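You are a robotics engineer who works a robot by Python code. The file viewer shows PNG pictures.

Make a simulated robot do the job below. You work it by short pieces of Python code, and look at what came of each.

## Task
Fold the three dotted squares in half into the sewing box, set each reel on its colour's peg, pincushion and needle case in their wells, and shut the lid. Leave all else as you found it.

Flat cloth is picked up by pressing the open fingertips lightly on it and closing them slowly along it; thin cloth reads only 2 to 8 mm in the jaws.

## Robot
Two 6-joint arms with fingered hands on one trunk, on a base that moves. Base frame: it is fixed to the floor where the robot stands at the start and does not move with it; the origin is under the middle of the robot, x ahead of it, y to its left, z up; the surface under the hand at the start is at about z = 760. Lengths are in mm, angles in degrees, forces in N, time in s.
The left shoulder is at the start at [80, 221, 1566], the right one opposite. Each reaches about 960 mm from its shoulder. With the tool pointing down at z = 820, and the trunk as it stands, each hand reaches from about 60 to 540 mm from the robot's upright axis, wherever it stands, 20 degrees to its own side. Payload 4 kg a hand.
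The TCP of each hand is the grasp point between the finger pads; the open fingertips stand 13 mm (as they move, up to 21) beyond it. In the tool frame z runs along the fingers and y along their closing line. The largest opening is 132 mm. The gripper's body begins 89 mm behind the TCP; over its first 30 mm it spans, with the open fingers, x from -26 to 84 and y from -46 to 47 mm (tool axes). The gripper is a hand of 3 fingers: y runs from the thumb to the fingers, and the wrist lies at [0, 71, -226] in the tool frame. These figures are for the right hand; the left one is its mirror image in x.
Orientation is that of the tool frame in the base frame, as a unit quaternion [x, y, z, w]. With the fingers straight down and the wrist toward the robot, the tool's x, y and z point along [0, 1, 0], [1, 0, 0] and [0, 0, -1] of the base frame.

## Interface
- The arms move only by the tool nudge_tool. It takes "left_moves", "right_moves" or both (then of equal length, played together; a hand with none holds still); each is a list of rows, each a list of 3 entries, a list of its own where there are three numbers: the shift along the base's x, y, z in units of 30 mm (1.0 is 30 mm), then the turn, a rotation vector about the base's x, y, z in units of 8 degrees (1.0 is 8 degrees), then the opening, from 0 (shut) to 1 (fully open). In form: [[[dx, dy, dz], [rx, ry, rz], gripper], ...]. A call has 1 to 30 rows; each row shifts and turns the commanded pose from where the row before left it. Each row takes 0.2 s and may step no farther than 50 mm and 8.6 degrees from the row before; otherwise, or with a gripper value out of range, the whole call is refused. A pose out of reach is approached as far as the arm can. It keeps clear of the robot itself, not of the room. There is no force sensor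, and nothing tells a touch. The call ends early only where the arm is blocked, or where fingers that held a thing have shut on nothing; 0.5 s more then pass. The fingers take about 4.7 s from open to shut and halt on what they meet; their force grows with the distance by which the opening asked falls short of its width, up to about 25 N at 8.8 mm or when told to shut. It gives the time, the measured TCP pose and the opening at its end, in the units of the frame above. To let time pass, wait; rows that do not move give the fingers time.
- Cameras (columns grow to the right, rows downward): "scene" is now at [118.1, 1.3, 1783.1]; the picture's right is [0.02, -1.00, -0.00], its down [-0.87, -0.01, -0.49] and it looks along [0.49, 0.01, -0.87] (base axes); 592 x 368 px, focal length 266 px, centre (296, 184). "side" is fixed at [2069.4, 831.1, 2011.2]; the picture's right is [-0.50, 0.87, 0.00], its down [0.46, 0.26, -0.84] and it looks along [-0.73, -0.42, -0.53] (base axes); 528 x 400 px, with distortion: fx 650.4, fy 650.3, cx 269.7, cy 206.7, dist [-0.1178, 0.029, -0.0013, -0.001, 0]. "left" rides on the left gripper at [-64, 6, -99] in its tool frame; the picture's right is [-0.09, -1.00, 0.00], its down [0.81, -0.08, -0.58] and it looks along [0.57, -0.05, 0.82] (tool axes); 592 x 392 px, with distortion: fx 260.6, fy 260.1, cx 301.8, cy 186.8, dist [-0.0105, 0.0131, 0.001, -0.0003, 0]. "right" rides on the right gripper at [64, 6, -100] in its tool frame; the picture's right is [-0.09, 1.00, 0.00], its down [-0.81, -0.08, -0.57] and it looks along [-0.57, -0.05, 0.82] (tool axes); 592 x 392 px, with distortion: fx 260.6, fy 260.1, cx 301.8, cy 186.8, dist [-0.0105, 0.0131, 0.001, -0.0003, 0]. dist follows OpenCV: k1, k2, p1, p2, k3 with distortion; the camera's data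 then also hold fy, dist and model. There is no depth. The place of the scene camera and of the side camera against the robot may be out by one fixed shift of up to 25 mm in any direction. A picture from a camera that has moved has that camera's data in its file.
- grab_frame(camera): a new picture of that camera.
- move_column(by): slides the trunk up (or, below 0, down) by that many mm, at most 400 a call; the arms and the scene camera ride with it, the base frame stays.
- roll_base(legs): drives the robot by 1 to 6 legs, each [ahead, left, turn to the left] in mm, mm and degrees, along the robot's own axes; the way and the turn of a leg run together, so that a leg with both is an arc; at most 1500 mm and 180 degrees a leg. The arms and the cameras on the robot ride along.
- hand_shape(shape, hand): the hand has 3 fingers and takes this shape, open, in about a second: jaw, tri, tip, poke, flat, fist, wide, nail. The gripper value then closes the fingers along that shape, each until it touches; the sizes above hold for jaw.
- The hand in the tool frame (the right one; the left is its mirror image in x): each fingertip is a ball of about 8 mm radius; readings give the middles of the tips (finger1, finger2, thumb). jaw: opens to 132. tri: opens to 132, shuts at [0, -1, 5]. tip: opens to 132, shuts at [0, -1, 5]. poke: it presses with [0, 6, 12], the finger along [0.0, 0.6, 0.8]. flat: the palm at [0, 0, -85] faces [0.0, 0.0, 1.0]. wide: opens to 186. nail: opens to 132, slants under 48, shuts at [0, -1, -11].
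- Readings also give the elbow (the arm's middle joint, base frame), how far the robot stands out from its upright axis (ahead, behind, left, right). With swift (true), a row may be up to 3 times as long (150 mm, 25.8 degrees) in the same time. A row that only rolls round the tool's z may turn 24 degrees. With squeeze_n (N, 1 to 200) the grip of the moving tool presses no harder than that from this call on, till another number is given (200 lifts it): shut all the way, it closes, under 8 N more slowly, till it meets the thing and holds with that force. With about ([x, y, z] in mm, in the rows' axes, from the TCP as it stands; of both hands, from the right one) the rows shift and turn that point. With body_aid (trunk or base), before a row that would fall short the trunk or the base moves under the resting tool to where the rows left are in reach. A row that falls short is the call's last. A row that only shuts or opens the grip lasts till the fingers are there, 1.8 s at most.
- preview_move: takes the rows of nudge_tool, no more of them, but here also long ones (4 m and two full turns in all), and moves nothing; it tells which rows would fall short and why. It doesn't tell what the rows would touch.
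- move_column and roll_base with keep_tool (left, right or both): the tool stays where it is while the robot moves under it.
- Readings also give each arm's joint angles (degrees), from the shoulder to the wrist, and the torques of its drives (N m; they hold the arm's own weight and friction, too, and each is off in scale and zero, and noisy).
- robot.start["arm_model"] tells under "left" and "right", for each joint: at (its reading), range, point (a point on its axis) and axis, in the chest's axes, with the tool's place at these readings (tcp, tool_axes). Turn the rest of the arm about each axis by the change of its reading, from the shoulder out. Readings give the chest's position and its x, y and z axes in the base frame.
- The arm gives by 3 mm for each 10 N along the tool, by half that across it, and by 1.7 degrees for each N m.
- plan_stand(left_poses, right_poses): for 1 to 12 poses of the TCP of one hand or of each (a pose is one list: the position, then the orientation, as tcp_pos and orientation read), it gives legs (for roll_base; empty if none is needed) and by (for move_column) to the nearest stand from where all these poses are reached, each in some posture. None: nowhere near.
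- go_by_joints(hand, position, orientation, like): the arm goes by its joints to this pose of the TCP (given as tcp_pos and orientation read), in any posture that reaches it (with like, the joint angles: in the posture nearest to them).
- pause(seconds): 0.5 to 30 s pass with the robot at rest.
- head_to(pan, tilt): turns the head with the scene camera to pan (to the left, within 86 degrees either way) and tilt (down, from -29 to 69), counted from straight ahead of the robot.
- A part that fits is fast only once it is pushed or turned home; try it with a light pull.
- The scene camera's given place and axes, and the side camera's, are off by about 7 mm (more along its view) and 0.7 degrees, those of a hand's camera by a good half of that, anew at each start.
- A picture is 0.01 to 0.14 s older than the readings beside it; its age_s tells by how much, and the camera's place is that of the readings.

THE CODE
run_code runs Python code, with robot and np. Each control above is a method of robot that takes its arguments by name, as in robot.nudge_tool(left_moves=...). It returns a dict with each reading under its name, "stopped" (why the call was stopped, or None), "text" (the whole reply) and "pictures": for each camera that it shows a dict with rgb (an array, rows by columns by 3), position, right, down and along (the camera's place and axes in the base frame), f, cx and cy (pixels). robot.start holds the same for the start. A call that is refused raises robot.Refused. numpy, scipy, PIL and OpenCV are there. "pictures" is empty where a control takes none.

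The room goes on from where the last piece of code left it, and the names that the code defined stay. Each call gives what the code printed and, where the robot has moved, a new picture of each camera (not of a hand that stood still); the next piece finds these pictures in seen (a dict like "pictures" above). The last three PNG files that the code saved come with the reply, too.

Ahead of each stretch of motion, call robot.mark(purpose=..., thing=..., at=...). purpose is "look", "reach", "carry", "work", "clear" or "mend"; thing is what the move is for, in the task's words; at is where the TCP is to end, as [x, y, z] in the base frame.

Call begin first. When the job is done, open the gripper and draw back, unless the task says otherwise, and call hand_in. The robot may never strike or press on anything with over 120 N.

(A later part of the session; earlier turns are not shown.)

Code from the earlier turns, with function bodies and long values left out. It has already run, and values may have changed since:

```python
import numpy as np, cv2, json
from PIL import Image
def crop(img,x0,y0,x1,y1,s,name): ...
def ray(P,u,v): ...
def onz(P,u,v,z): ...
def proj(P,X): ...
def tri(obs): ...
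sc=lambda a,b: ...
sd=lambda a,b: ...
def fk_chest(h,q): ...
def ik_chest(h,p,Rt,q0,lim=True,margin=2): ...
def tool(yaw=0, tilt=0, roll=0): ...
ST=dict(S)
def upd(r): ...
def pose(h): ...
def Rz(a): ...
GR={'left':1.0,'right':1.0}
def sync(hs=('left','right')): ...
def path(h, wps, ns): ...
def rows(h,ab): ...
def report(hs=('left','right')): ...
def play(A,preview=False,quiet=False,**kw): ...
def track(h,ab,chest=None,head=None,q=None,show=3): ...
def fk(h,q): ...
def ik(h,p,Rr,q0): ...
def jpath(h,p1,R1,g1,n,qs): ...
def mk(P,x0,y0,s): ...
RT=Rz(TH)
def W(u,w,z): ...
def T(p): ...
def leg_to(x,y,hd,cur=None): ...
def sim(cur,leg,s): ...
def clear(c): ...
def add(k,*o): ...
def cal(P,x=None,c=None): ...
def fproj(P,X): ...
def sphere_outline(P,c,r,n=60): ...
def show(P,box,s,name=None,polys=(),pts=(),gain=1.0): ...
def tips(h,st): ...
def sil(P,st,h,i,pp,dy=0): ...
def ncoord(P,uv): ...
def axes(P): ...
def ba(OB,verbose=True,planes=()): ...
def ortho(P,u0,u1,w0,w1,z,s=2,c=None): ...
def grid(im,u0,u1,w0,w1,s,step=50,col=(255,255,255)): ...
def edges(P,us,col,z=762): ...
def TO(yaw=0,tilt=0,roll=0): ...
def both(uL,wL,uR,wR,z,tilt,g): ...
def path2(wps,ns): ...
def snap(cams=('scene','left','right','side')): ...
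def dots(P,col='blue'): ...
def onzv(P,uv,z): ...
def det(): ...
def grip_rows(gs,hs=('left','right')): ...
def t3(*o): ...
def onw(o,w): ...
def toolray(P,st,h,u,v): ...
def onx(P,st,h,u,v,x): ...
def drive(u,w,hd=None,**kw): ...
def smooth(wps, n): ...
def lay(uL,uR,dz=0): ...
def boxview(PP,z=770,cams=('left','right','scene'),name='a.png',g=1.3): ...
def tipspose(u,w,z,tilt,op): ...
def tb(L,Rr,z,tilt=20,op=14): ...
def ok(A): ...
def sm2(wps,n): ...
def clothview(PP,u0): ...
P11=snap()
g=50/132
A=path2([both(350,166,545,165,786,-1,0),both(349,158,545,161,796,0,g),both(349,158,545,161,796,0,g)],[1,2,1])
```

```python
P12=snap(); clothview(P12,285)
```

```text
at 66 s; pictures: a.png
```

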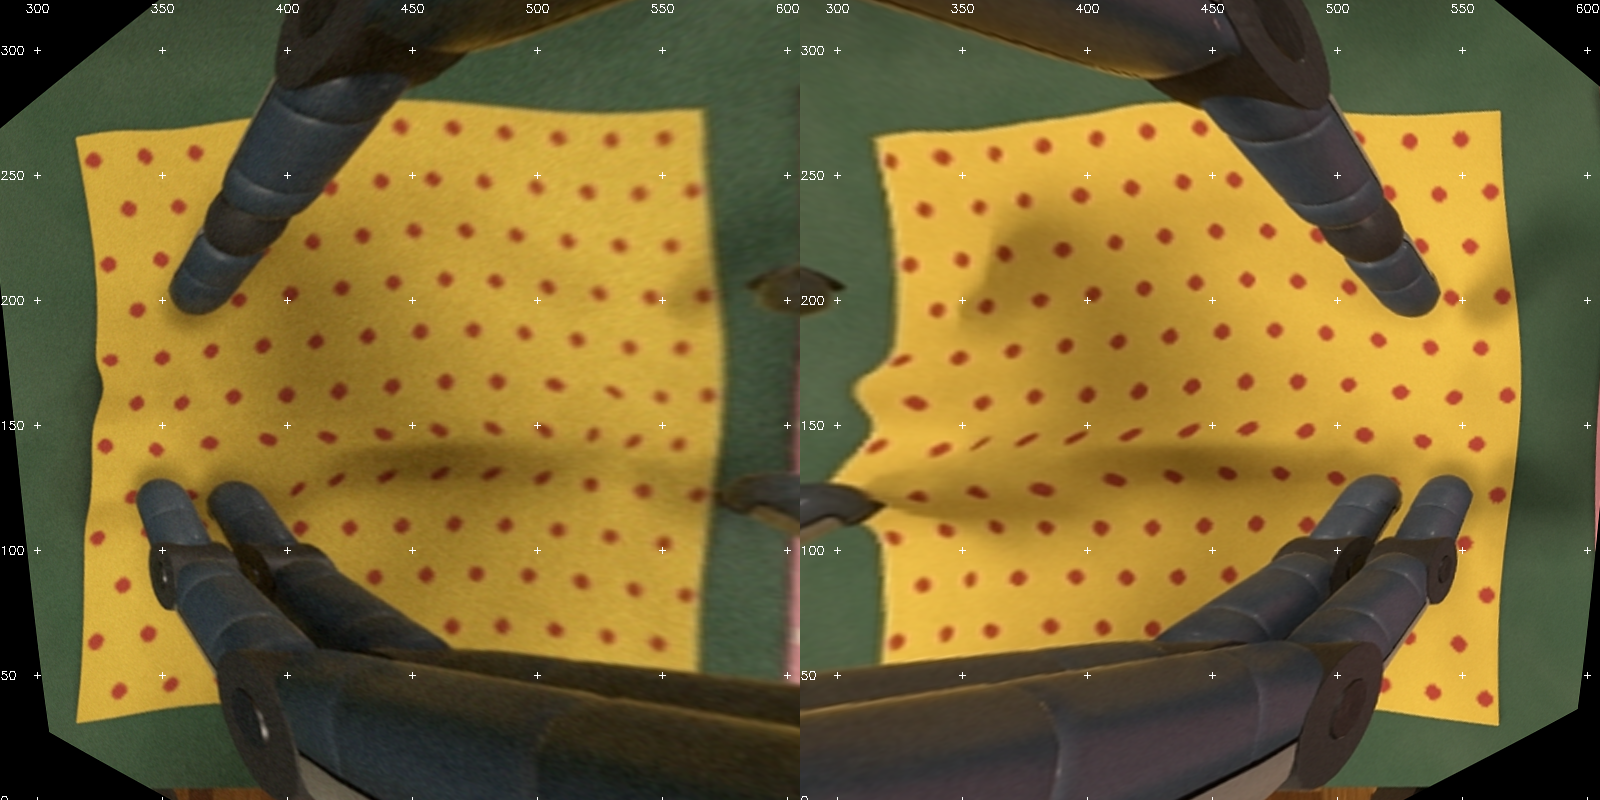

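```python
PIN={'left':(W(349,152,773),TO(180),54/132),'right':(W(545,157,773.7),TO(180),50/132)}
A=path2([{h:(PIN[h][0]+[0,0,7],PIN[h][1],PIN[h][2]) for h in PIN},PIN],[2,2])
r=play(A); det()
def close_steps(ops):
    A={h:[(PIN[h][0],PIN[h][1],o/132) for o in ops] for h in PIN}
    r=play(A,quiet=True)
    if r['stopped']:
        sync()
        for h in PIN: GR[h]=ST[h+'_opening']/132
    det(); return r
r=close_steps([47,43.5,40,36.5,33,29.5])
```

```text
left tcp [ 821.6 -343.7  774.7] err [ 0.2 -0.3  1.7] rot [-0.  -0.1  0.1] open 52.2 q [ -27.    -2.8    0.   109.3  -18.5  -70.8 -151.6]
right tcp [1016.7 -359.1  775. ] err [-0.2 -1.2  1.3] rot [-0.1 -0.2 -0. ] open 49.1 q [ -14.5   -6.1    0.   112.7   -9.7  -67.8 -165.8]
left [349.3 151.7 774.7] 52.2 [[-12.4, 34.3, 5.2], [12.0, 34.2, 4.3], [-0.1, -34.9, 4.3]] [-0.75, 7.1, 0.08, 6.26, -0.05, 0.32, 0.04]
right [544.9 155.8 775. ] 49.1 [[12.5, 32.9, 4.5], [-12.0, 33.1, 4.9], [-0.3, -34.3, 4.3]] [0.59, 4.32, 0.16, 6.05, 0.11, 0.15, 0.09]
STOPPED stopped in row 6 (right hand): the held thing left the tool; the commanded pose is now the measured one
left [349.3 152.  773.7] 20.2 [[-11.8, 14.6, 4.2], [12.2, 16.3, 4.0], [0.0, -16.1, 3.3]] [-0.4, 7.21, 0.13, 7.26, -0.26, 0.19, -0.08]
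right [544.8 157.8 775.5] 29.3 [[12.2, 22.3, 5.0], [-11.5, 21.6, 5.5], [0.0, -24.2, 3.7]] [-0.34, 3.5, 0.03, 5.89, 0.09, -0.34, -0.06]
at 70 s; pictures: scene, right, left, side
```

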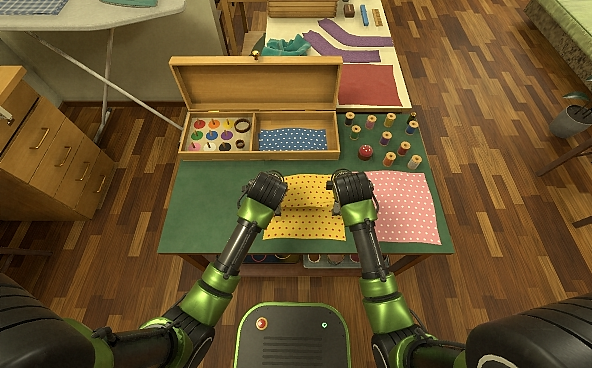

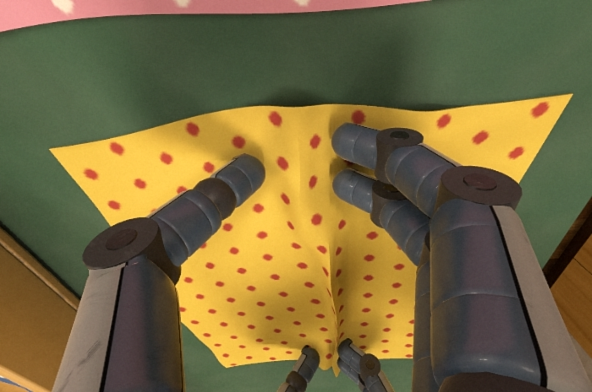

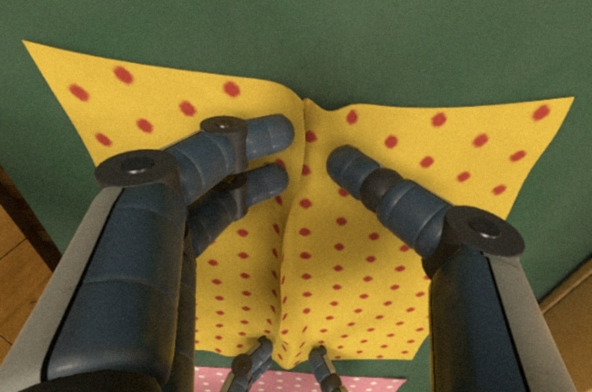

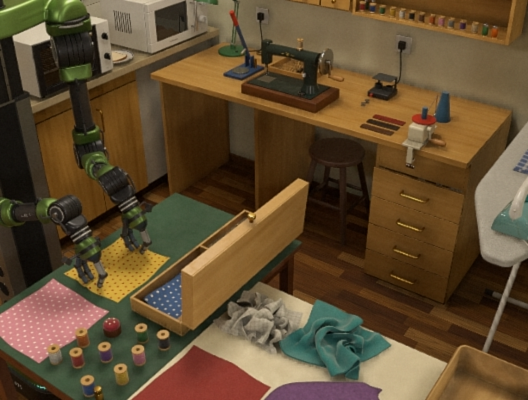

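```python
P12=snap(); clothview(P12,285)
```

```text
at 70 s; pictures: a.png
```

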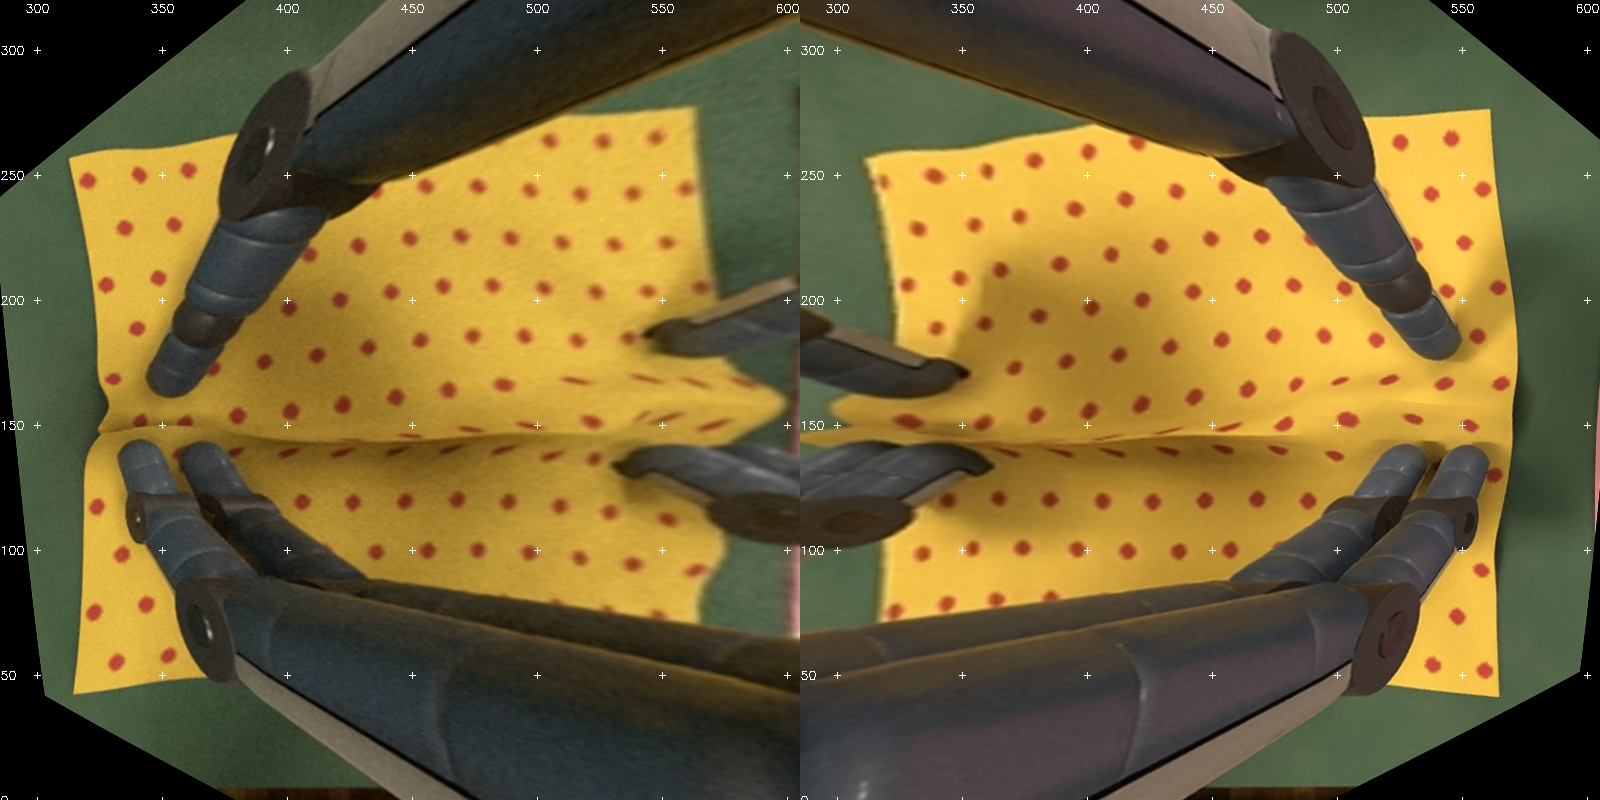

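```python
PIN={'left':(W(349,152,772.8),TO(180,-1),0),'right':(W(545,158,773.5),TO(180,-1.5),0)}
A={'left':[(*PIN['left'][:2],o/132) for o in (20,20,20,16.5,13,13,0)],'right':[(*PIN['right'][:2],o/132) for o in (29,25.5,22,19,16,12.5,0)]}
r=play(A); det()
```

```text
left tcp [ 822.3 -344.   773. ] err [ 0.9 -0.6  0.2] rot [-0.1 -0.   0.1] open 9.0 q [ -26.9   -2.3    0.   108.7  -17.9  -71.6 -152. ]
right tcp [1016.3 -357.9  772.4] err [-0.7 -1.  -1.1] rot [ 0.  -0.1 -0. ] open 10.4 q [ -14.2   -5.1    0.   111.7   -9.1  -69.1 -166.1]
left [350.  151.5 773. ] 9.0 [[-11.9, 7.9, 3.1], [11.8, 8.3, 2.9], [-0.5, -4.2, 0.0]] [1.22, 7.96, 0.09, 7.2, -0.91, 0.27, -0.37]
right [544.4 156.9 772.4] 10.4 [[12.0, 6.5, 1.7], [-11.9, 8.6, 2.2], [0.0, -6.0, 0.6]] [0.51, 5.28, 0.25, 8.22, -0.64, 0.14, -0.32]
at 74 s; pictures: scene, right, left, side
```

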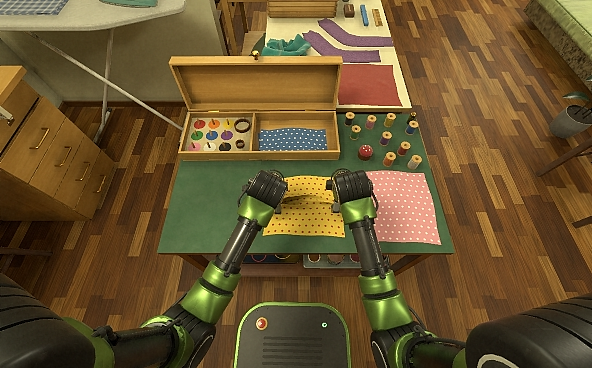

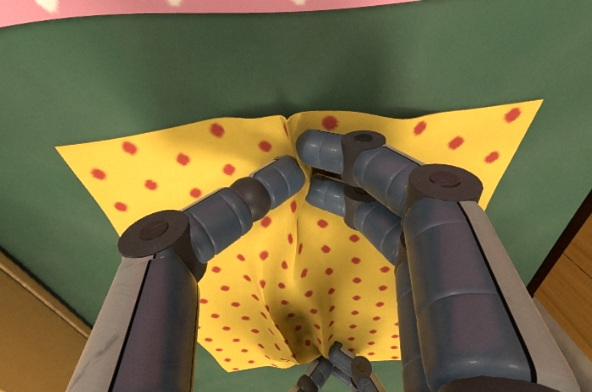

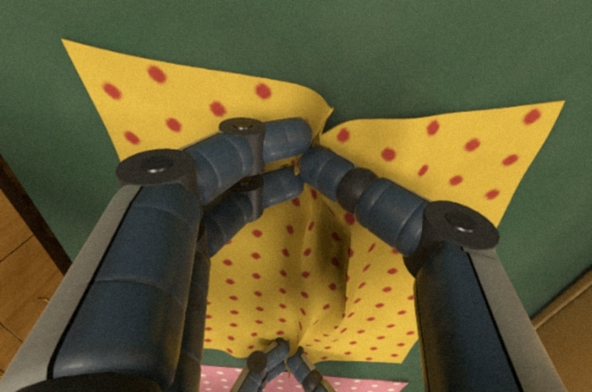

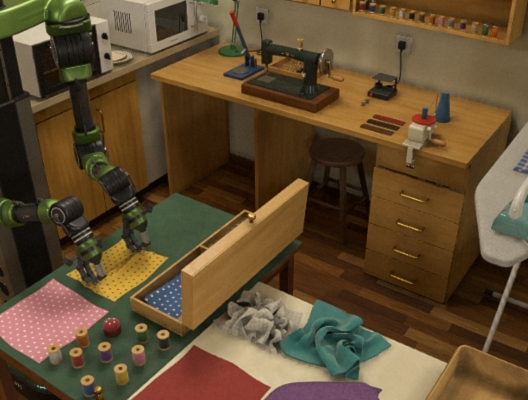

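```python
P12=snap(); clothview(P12,285)
```

```text
at 74 s; pictures: a.png
```

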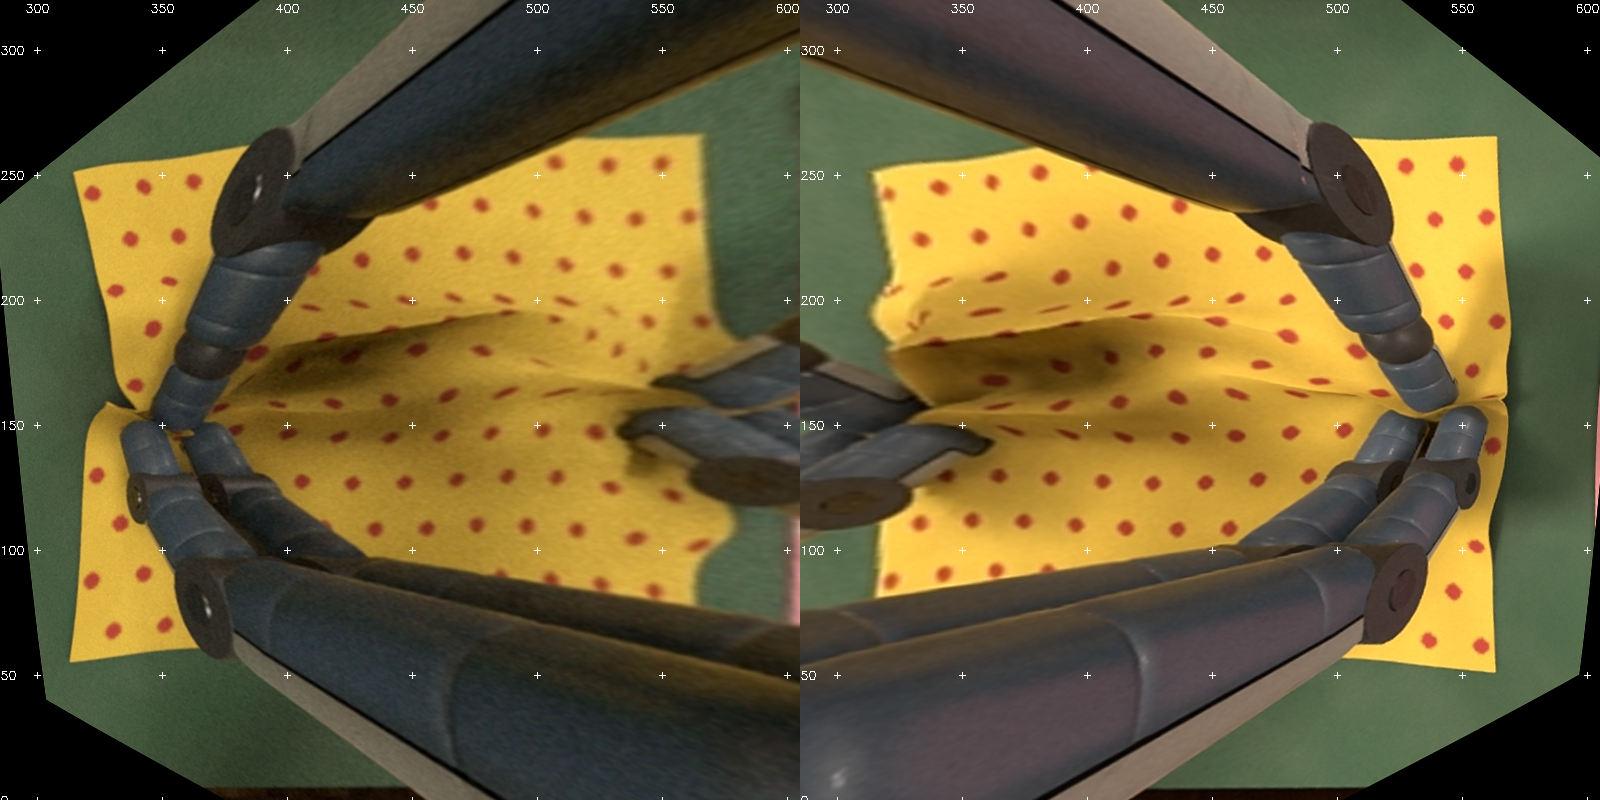

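```python
robot.mark(purpose='carry',thing='yellow dotted square',at=W(505,380,812).tolist())
A=sm2([both(349,152,545,157,790,-1,0),both(346,160,543,163,850,0,0),both(330,190,528,191,925,2,0),both(318,235,516,235,962,4,0)],13)
if ok(A): r=play(A); det()
```

```text
left tcp [ 800.3 -258.2  961.3] err [ 1.5 -0.5 -0.7] rot [-0.2 -0.1 -0. ] open 8.5 q [ -18.9   16.     0.   119.4  -13.4  -93.1 -166.2]
right tcp [ 994.7 -278.3  960.8] err [-1.1 -0.9 -1.2] rot [-0.1  0.2 -0.1] open 10.3 q [ -16.3   15.4    0.   120.2  -10.8  -92.6 -168.9]
left [319.6 234.7 961.3] 8.5 [[-11.9, 7.9, 3.1], [11.8, 8.3, 2.9], [-0.5, -4.2, 0.0]] [1.51, 12.32, 0.12, 7.02, -1.26, 0.36, -0.47]
right [515.  234.  960.8] 10.3 [[12.0, 6.5, 1.7], [-11.9, 8.6, 2.2], [0.0, -6.0, 0.6]] [0.89, 10.12, 0.45, 7.69, -0.95, 0.13, -0.33]
at 77 s; pictures: scene, right, left, side
```

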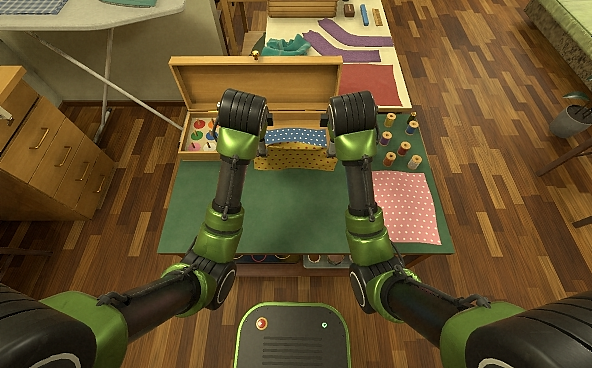

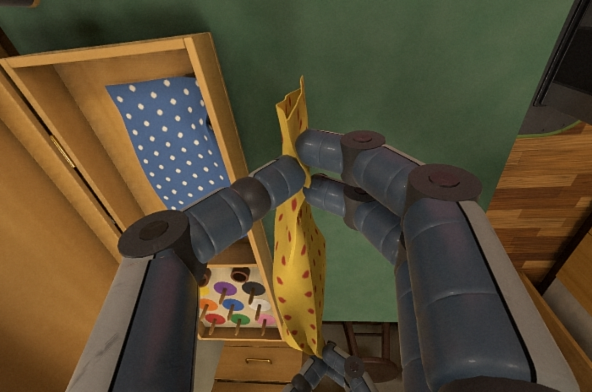

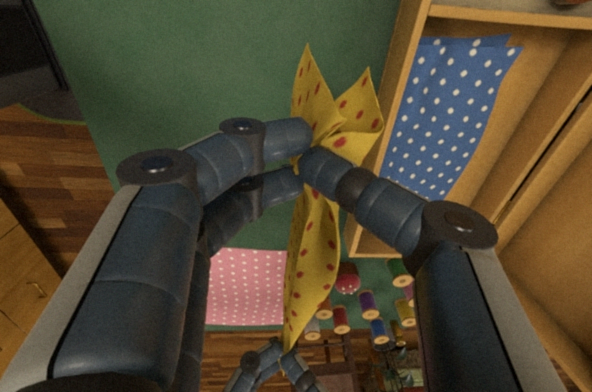

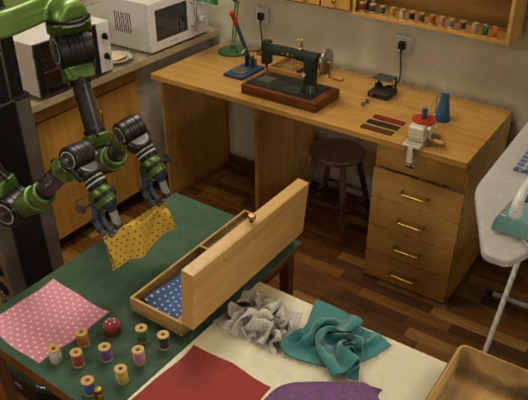

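```python
P13=snap()
def hangview(PP,sb,cb):
    a=show(PP['right'],(240,40,380,382),3,gain=1.1); b=show(PP['left'],(230,40,370,382),3,gain=1.2)
    Image.fromarray(np.hstack([b,a])).save('a.png')
    Image.fromarray(np.vstack([show(PP['side'],sb,8,gain=1.3),show(PP['scene'],cb,8)])).save('b.png')
hangview(P13,(80,180,190,280),(240,135,350,205))
```

```text
at 77 s; pictures: a.png, b.png
```

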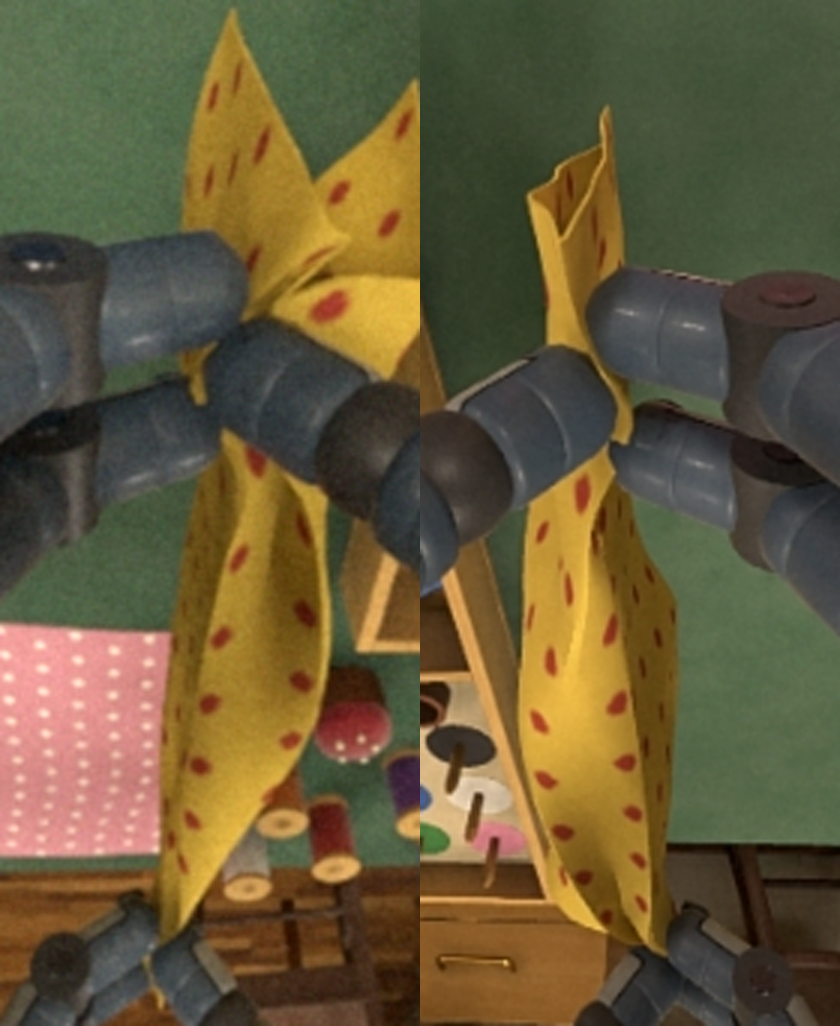

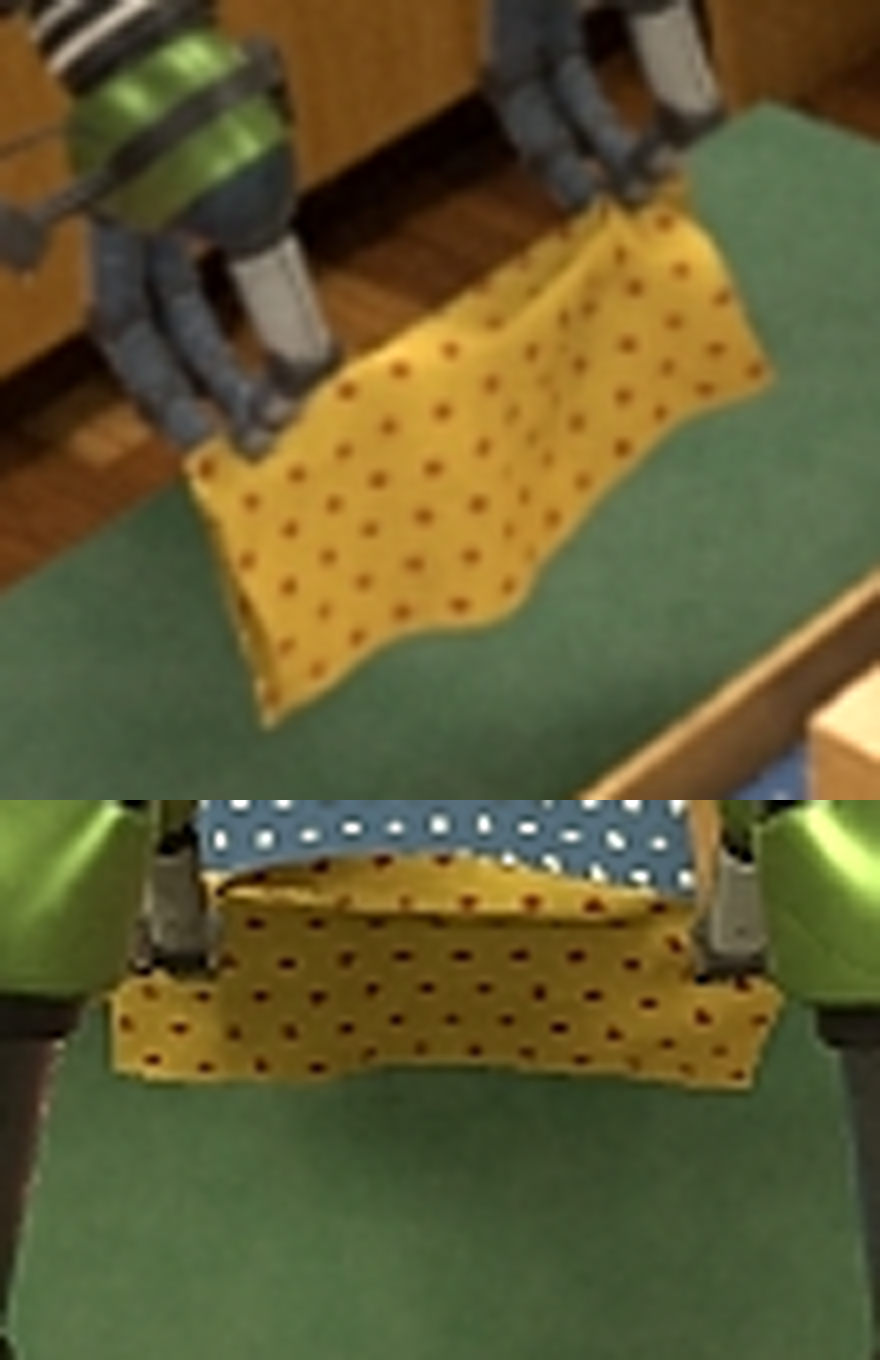

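```python
def lay2(uL,uR,dz,w0,w1,z1):
    over=[both(uL+3,320,uR+3,320,966,8,0),both(uL,420,uR,420,962,13,0),both(uL,w0-7,uR,w0-7,940,15,0),both(uL,w0,uR,w0,908+dz,15,0)]
    fr=[0,.062,.24,.45,.67,.867,1]; zz=np.array([908,890,867,846,828,814,807.]); zz=z1+(zz-807)*(908+dz-z1)/101
    sweep=[both(uL,w0+(w1-w0)*f,uR,w0+(w1-w0)*f,z,t,0) for f,z,t in zip(fr,zz,[15,15,13,10,6,2,0])]
    A=sm2(over,13); B={h:smooth([w[h] for w in sweep],14) for h in ('left','right')}
    return {h:A[h]+B[h] for h in A}
A=lay2(306,504,2,488,382,811)
if ok(A): r=play(A); det()
```

```text
left tcp [ 803.2 -109.8  810.8] err [ 1.8  0.5 -0.2] rot [ 0.2  0.1 -0.1] open 8.3 q [ -12.3   29.3    0.    72.2   -9.5  -62.2 -165.7]
right tcp [ 996.5 -130.9  809.6] err [-1.9 -1.  -1.4] rot [0.  0.3 0.2] open 10.3 q [ -13.1   29.8    0.    71.2   -8.6  -61.6 -166.4]
left [307.7 382.7 810.8] 8.3 [[-11.9, 7.9, 3.1], [11.8, 8.3, 2.9], [-0.5, -4.2, 0.0]] [1.79, 17.98, 0.08, 7.74, -1.09, 0.2, -0.38]
right [502.2 380.9 809.6] 10.3 [[12.0, 6.5, 1.7], [-11.9, 8.6, 2.2], [0.0, -6.0, 0.6]] [1.73, 14.63, 0.75, 8.43, -0.75, -0.06, -0.38]
at 84 s; pictures: scene, right, left, side
```

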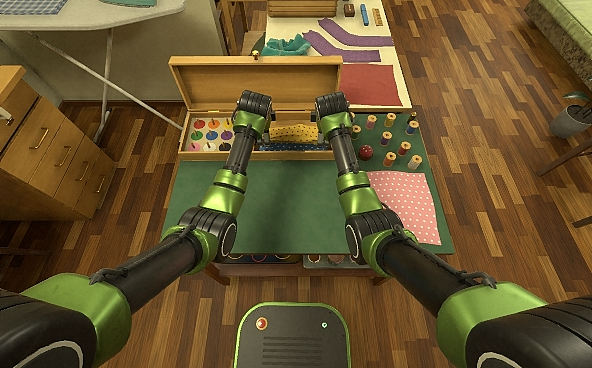

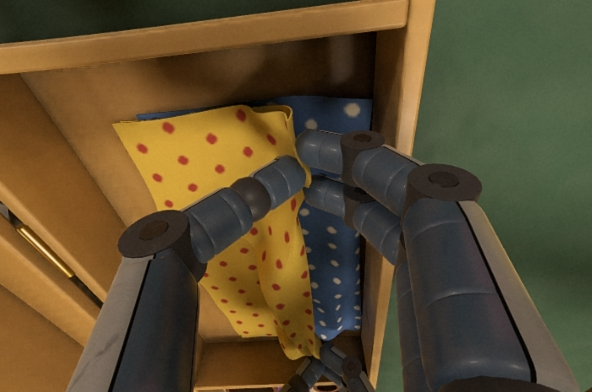

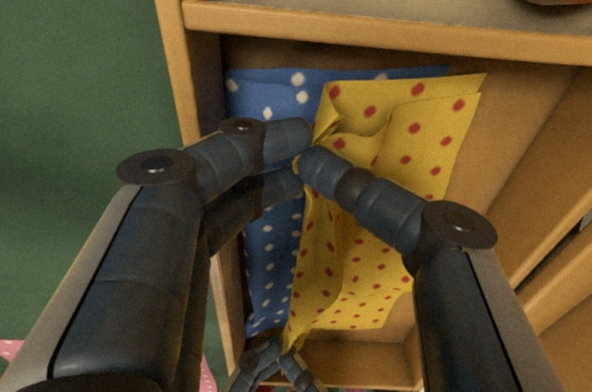

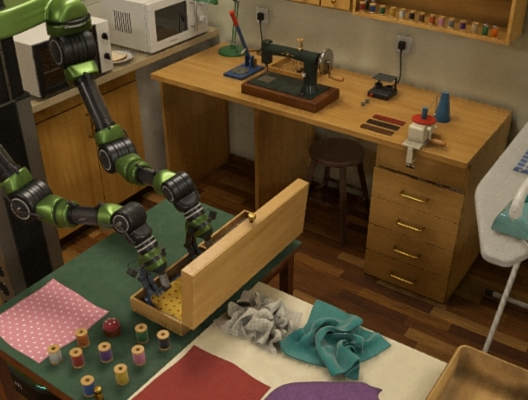

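```python
P14=snap(); boxview(P14,773,g=1.0)
```

```text
at 84 s; pictures: a.png
```

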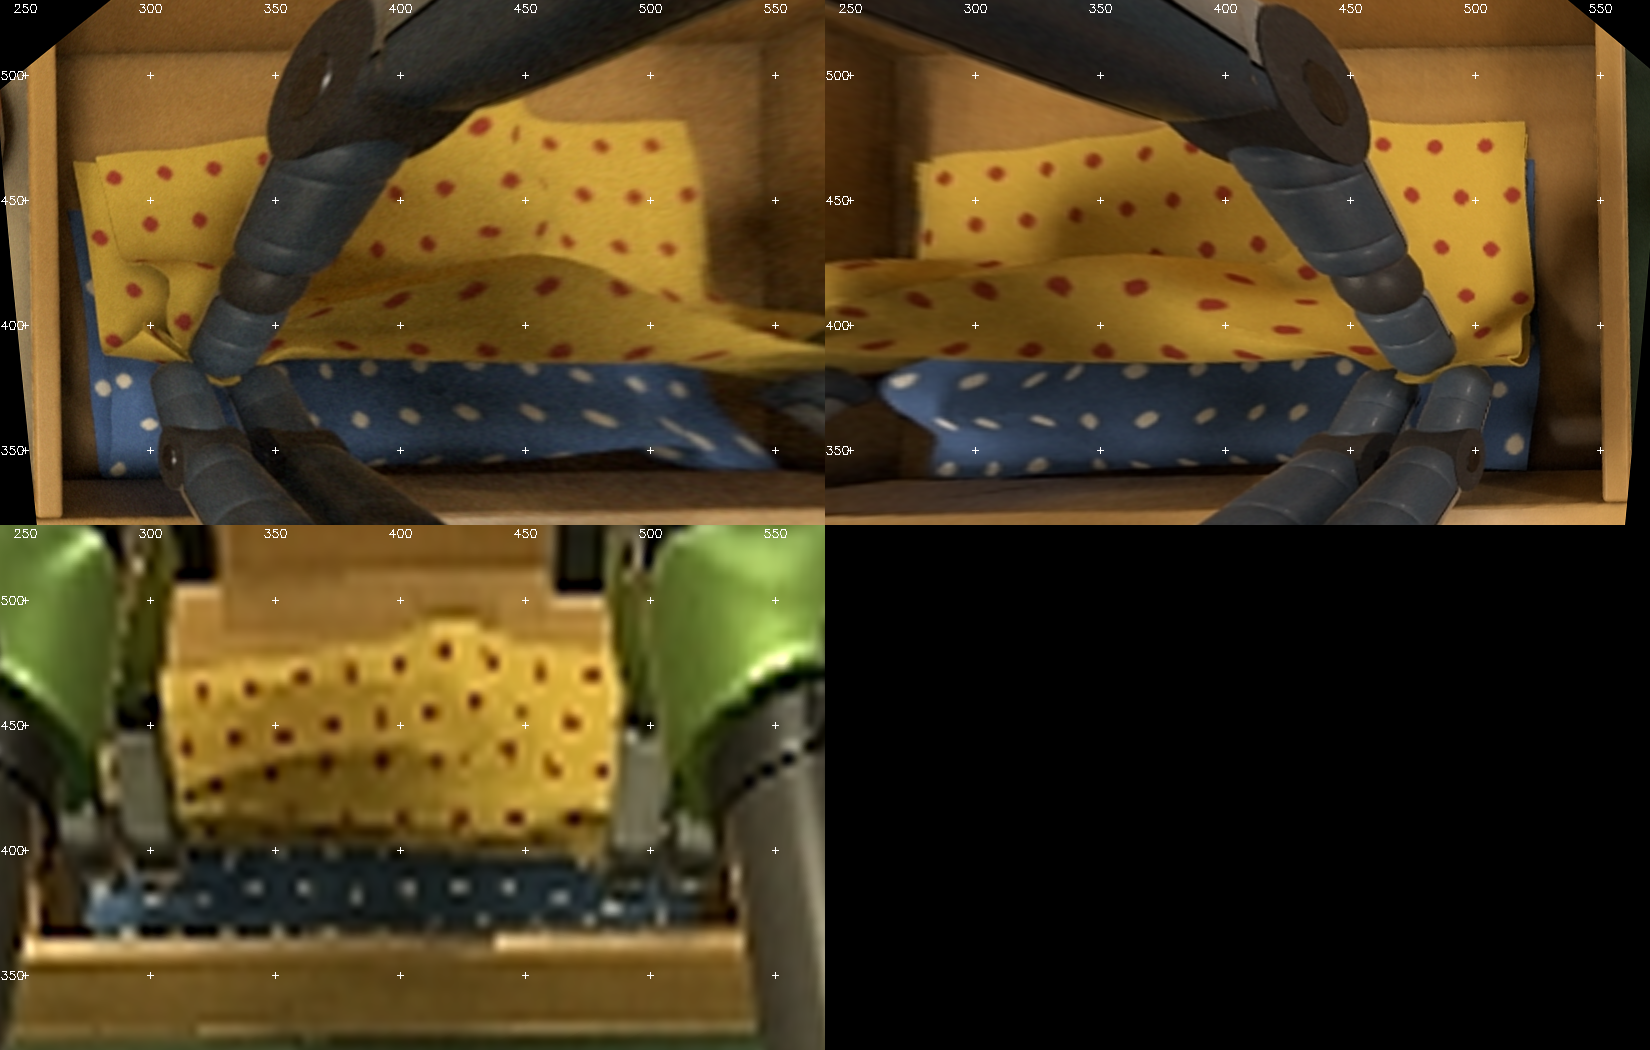

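```python
robot.mark(purpose='clear',thing='yellow dotted square',at=W(504,340,890).tolist())
g=28/132
A=path2([both(305,375,506,375,812,0,0),both(305,375,506,375,812,0,g),both(305,372,506,372,828,0,g),both(306,345,504,345,885,0,48/132)],[2,1,2,3])
if ok(A): r=play(A); det()
```

```text
left tcp [ 798.1 -147.   884.6] err [ 0.3  0.1 -0.4] rot [ 0.1  0.2 -0. ] open 47.3 q [ -13.1   26.     0.    90.    -9.3  -76.7 -167.4]
right tcp [ 994.4 -168.2  883.8] err [-0.4 -1.4 -1.2] rot [0.1 0.2 0.1] open 46.3 q [ -13.8   26.4    0.    89.3   -8.4  -76.3 -167.9]
left [306.3 345.1 884.6] 47.3 [[-12.4, 32.2, 4.7], [12.3, 32.2, 4.7], [-0.3, -33.1, 3.6]] [0.25, 17.07, 0.02, 7.52, -0.14, 0.36, -0.13]
right [503.8 343.5 883.8] 46.3 [[11.9, 32.5, 5.3], [-11.7, 31.3, 4.8], [0.0, -32.2, 4.1]] [0.15, 13.74, 0.69, 7.71, 0.02, 0.09, 0.02]
at 86 s; pictures: scene, right, left, side
```

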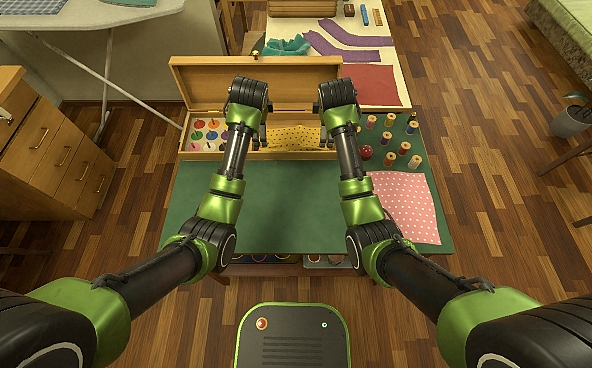

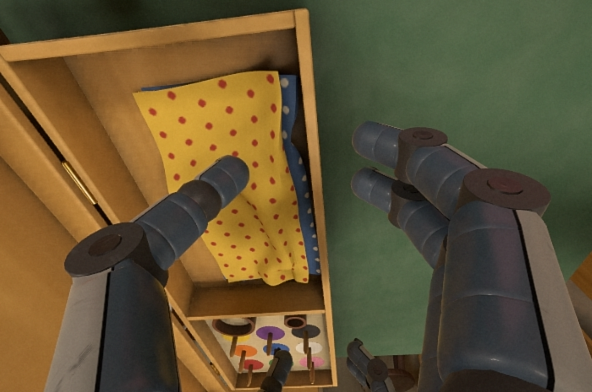

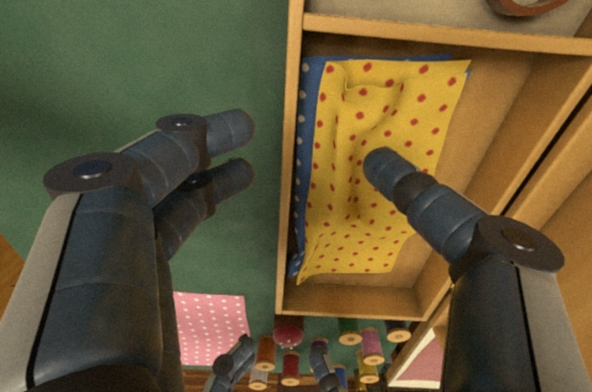

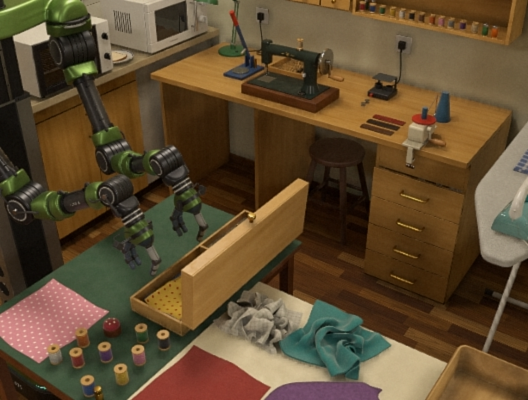

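```python
P15=snap(); boxview(P15,774,g=1.0)
```

```text
at 86 s; pictures: a.png
```

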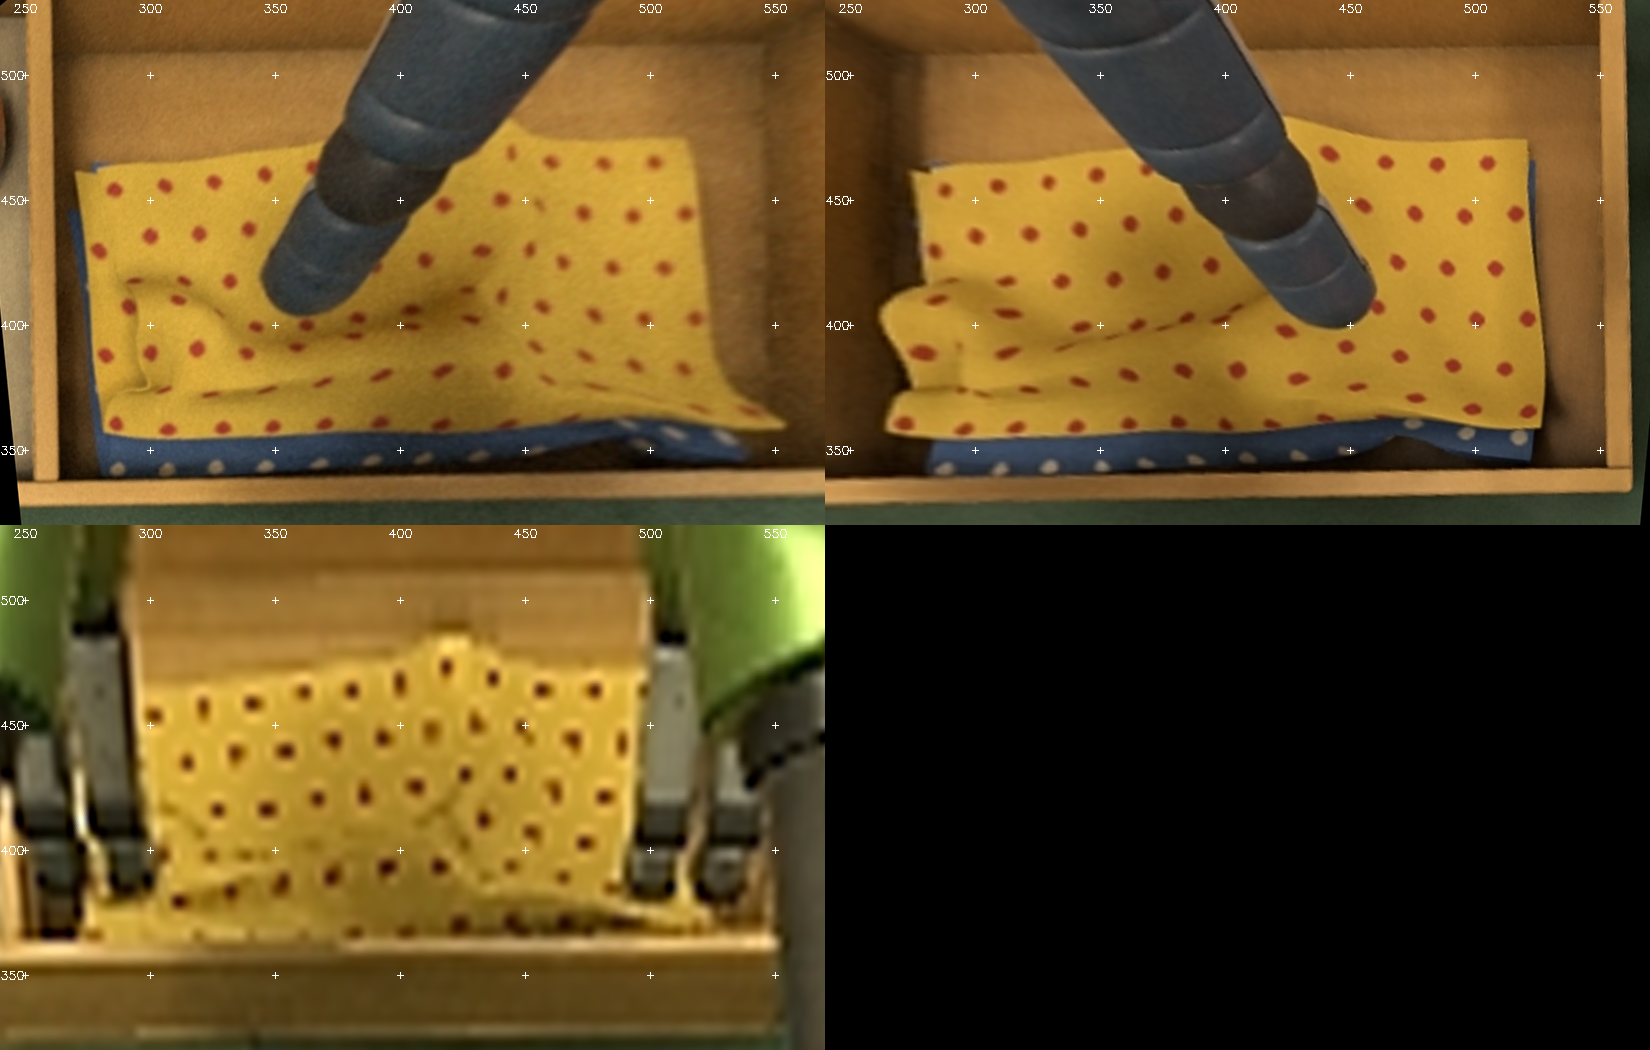

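```python
robot.mark(purpose='reach',thing='pink dotted square',at=W(830.5,161,773).tolist())
r=drive(700,-320)
g=50/132
PIN={'left':(W(634.5,164.5,773),TO(180,-0.4),g),'right':(W(830.5,161.5,773.7),TO(180,-0.4),g)}
up=lambda dz,dw=0:{h:(PIN[h][0]+RT@[0,dw,dz],PIN[h][1],PIN[h][2]) for h in PIN}
A=sm2([up(95,95),up(50,12),up(22)],9)
if ok(A): r=play(A); det()
```

```text
base [ 715.  -318.8] -0.09999999999999432
left tcp [1108.8 -359.2  795.3] err [2.1 0.1 0.3] rot [-0.   0.2  0.1] open 49.0 q [ -22.8   -1.1    0.   111.2  -15.3  -73.4 -157.4]
right tcp [1303.5 -382.   795.9] err [ 2.1 -0.2  0.2] rot [0.1 0.2 0.2] open 49.1 q [ -17.3   -3.5    0.   113.8  -11.1  -72.2 -163.2]
left [636.6 164.8 795.3] 49.0 [[-12.4, 32.2, 4.7], [12.2, 33.2, 4.6], [0.2, -34.6, 4.0]] [-0.02, 8.07, 0.1, 7.82, -0.25, 0.45, -0.08]
right [832.6 161.5 795.9] 49.1 [[11.9, 33.1, 5.2], [-11.6, 32.9, 5.5], [0.3, -33.7, 4.4]] [0.48, 6.62, 0.26, 8.2, 0.03, 0.23, 0.05]
at 91 s; pictures: scene, right, left, side
```

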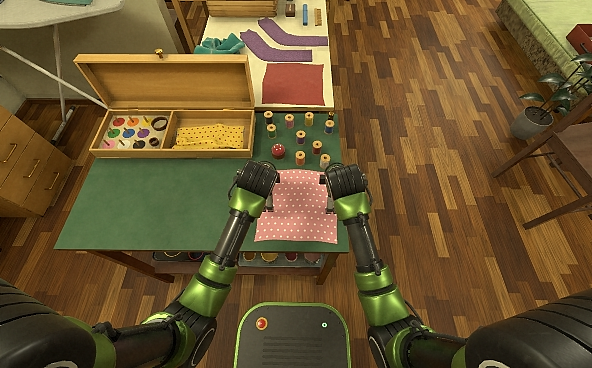

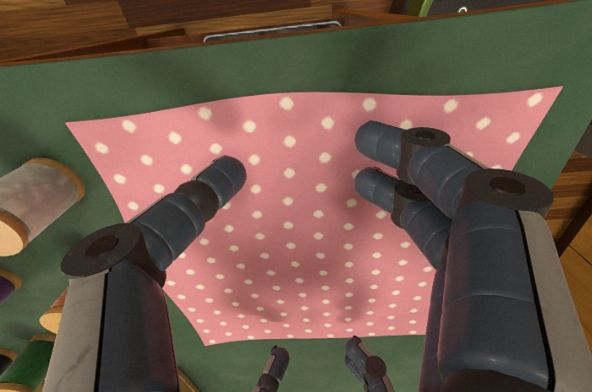

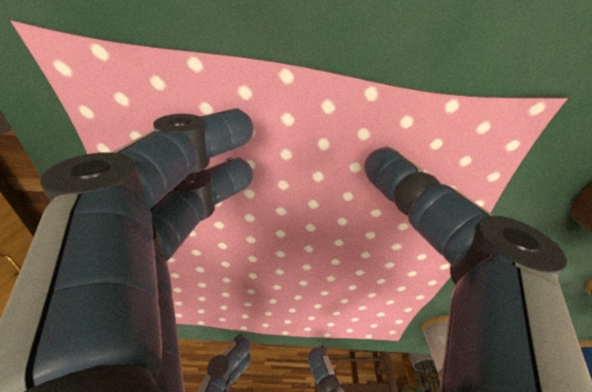

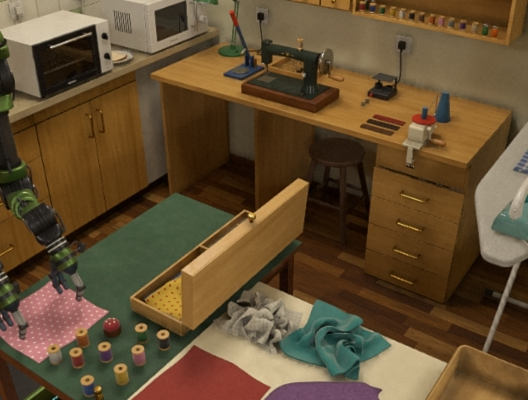

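```python
P16=snap(); clothview(P16,570)
```

```text
at 91 s; pictures: a.png
```

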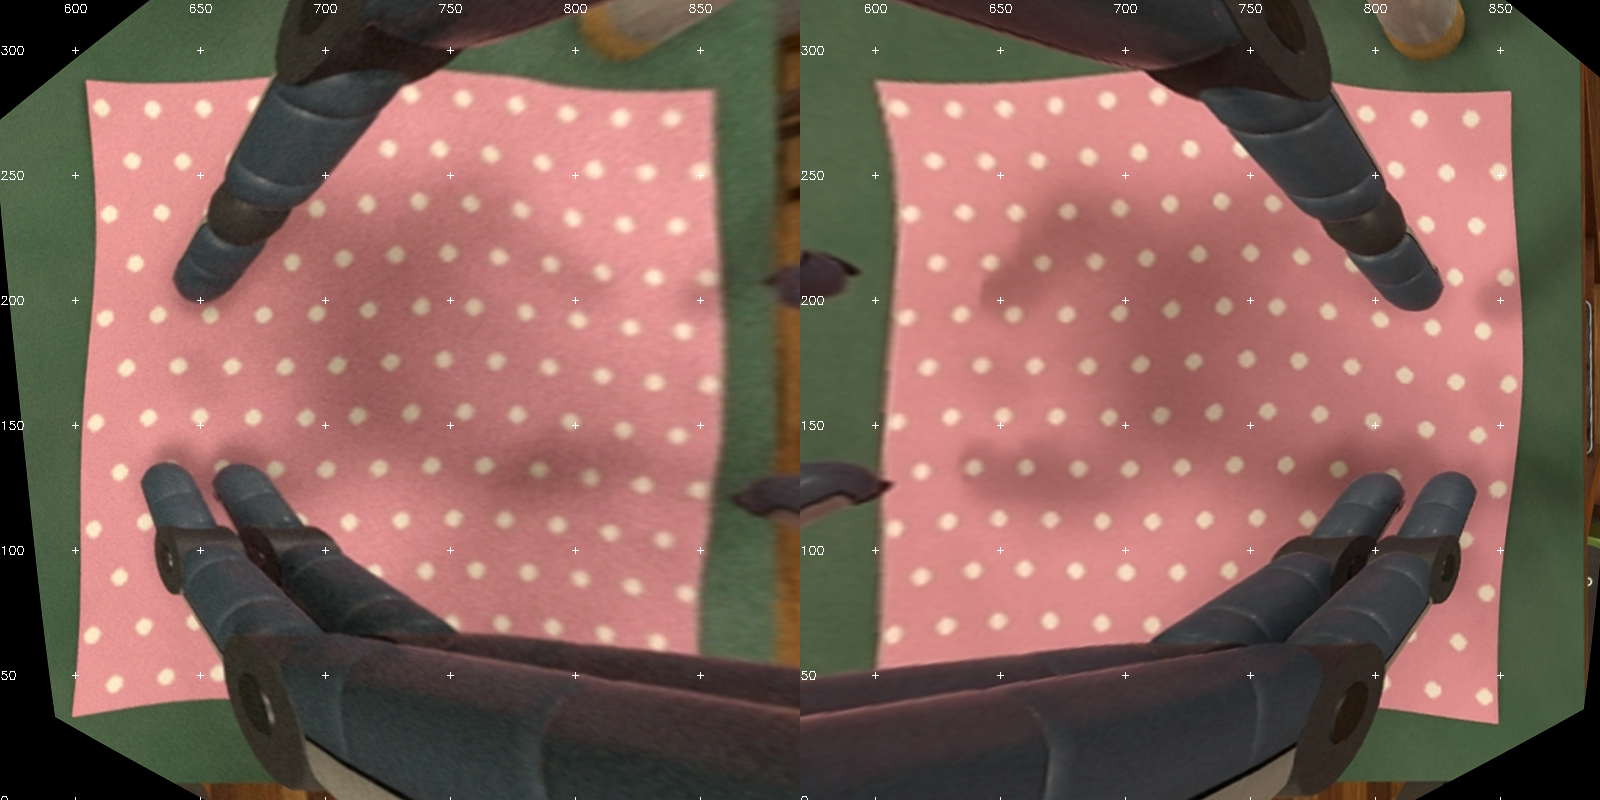

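```python
PIN={'left':(W(632.5,164.5,772.5),TO(180,-0.3),g),'right':(W(829,161.5,772.7),TO(180,-0.3),g)}
A=path2([up(7),PIN],[2,2]); r=play(A); det()
robot.mark(purpose='work',thing='pink dotted square',at=W(830.5,161,773).tolist())
r=close_steps([46,42.5,39,35.5,32,28.5,25])
```

```text
left tcp [1106.8 -359.7  774.7] err [ 2.1 -0.6  2.2] rot [-0.   0.2  0.1] open 49.0 q [ -22.6   -2.     0.   108.5  -15.5  -69.8 -156.7]
right tcp [1302.  -382.5  775. ] err [ 2.1 -0.9  2.3] rot [0.1 0.3 0.2] open 49.3 q [ -17.5   -4.1    0.   110.8  -11.5  -68.6 -162.2]
left [634.6 164.1 774.7] 49.0 [[-12.4, 32.2, 4.7], [12.2, 33.2, 4.6], [0.2, -34.6, 4.0]] [0.21, 6.29, 0.04, 6.12, -0.12, 0.17, -0.11]
right [831.1 160.8 775. ] 49.3 [[11.9, 33.1, 5.2], [-11.6, 32.9, 5.5], [0.3, -33.7, 4.4]] [0.0, 5.22, 0.21, 5.1, 0.14, 0.0, 0.04]
STOPPED stopped in row 7 (left hand): the held thing left the tool; the commanded pose is now the measured one
left [634.4 164.5 774.7] 25.6 [[-12.0, 21.8, 4.7], [12.0, 20.8, 5.3], [0.5, -22.5, 4.0]] [-0.4, 7.44, 0.09, 7.08, -0.18, 0.06, -0.08]
right [831.1 160.6 774.7] 22.3 [[11.7, 20.8, 4.9], [-11.5, 17.0, 4.5], [-0.6, -18.2, 4.0]] [0.36, 4.79, 0.79, 7.5, -0.04, 0.23, -0.05]
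at 95 s; pictures: scene, right, left, side
```

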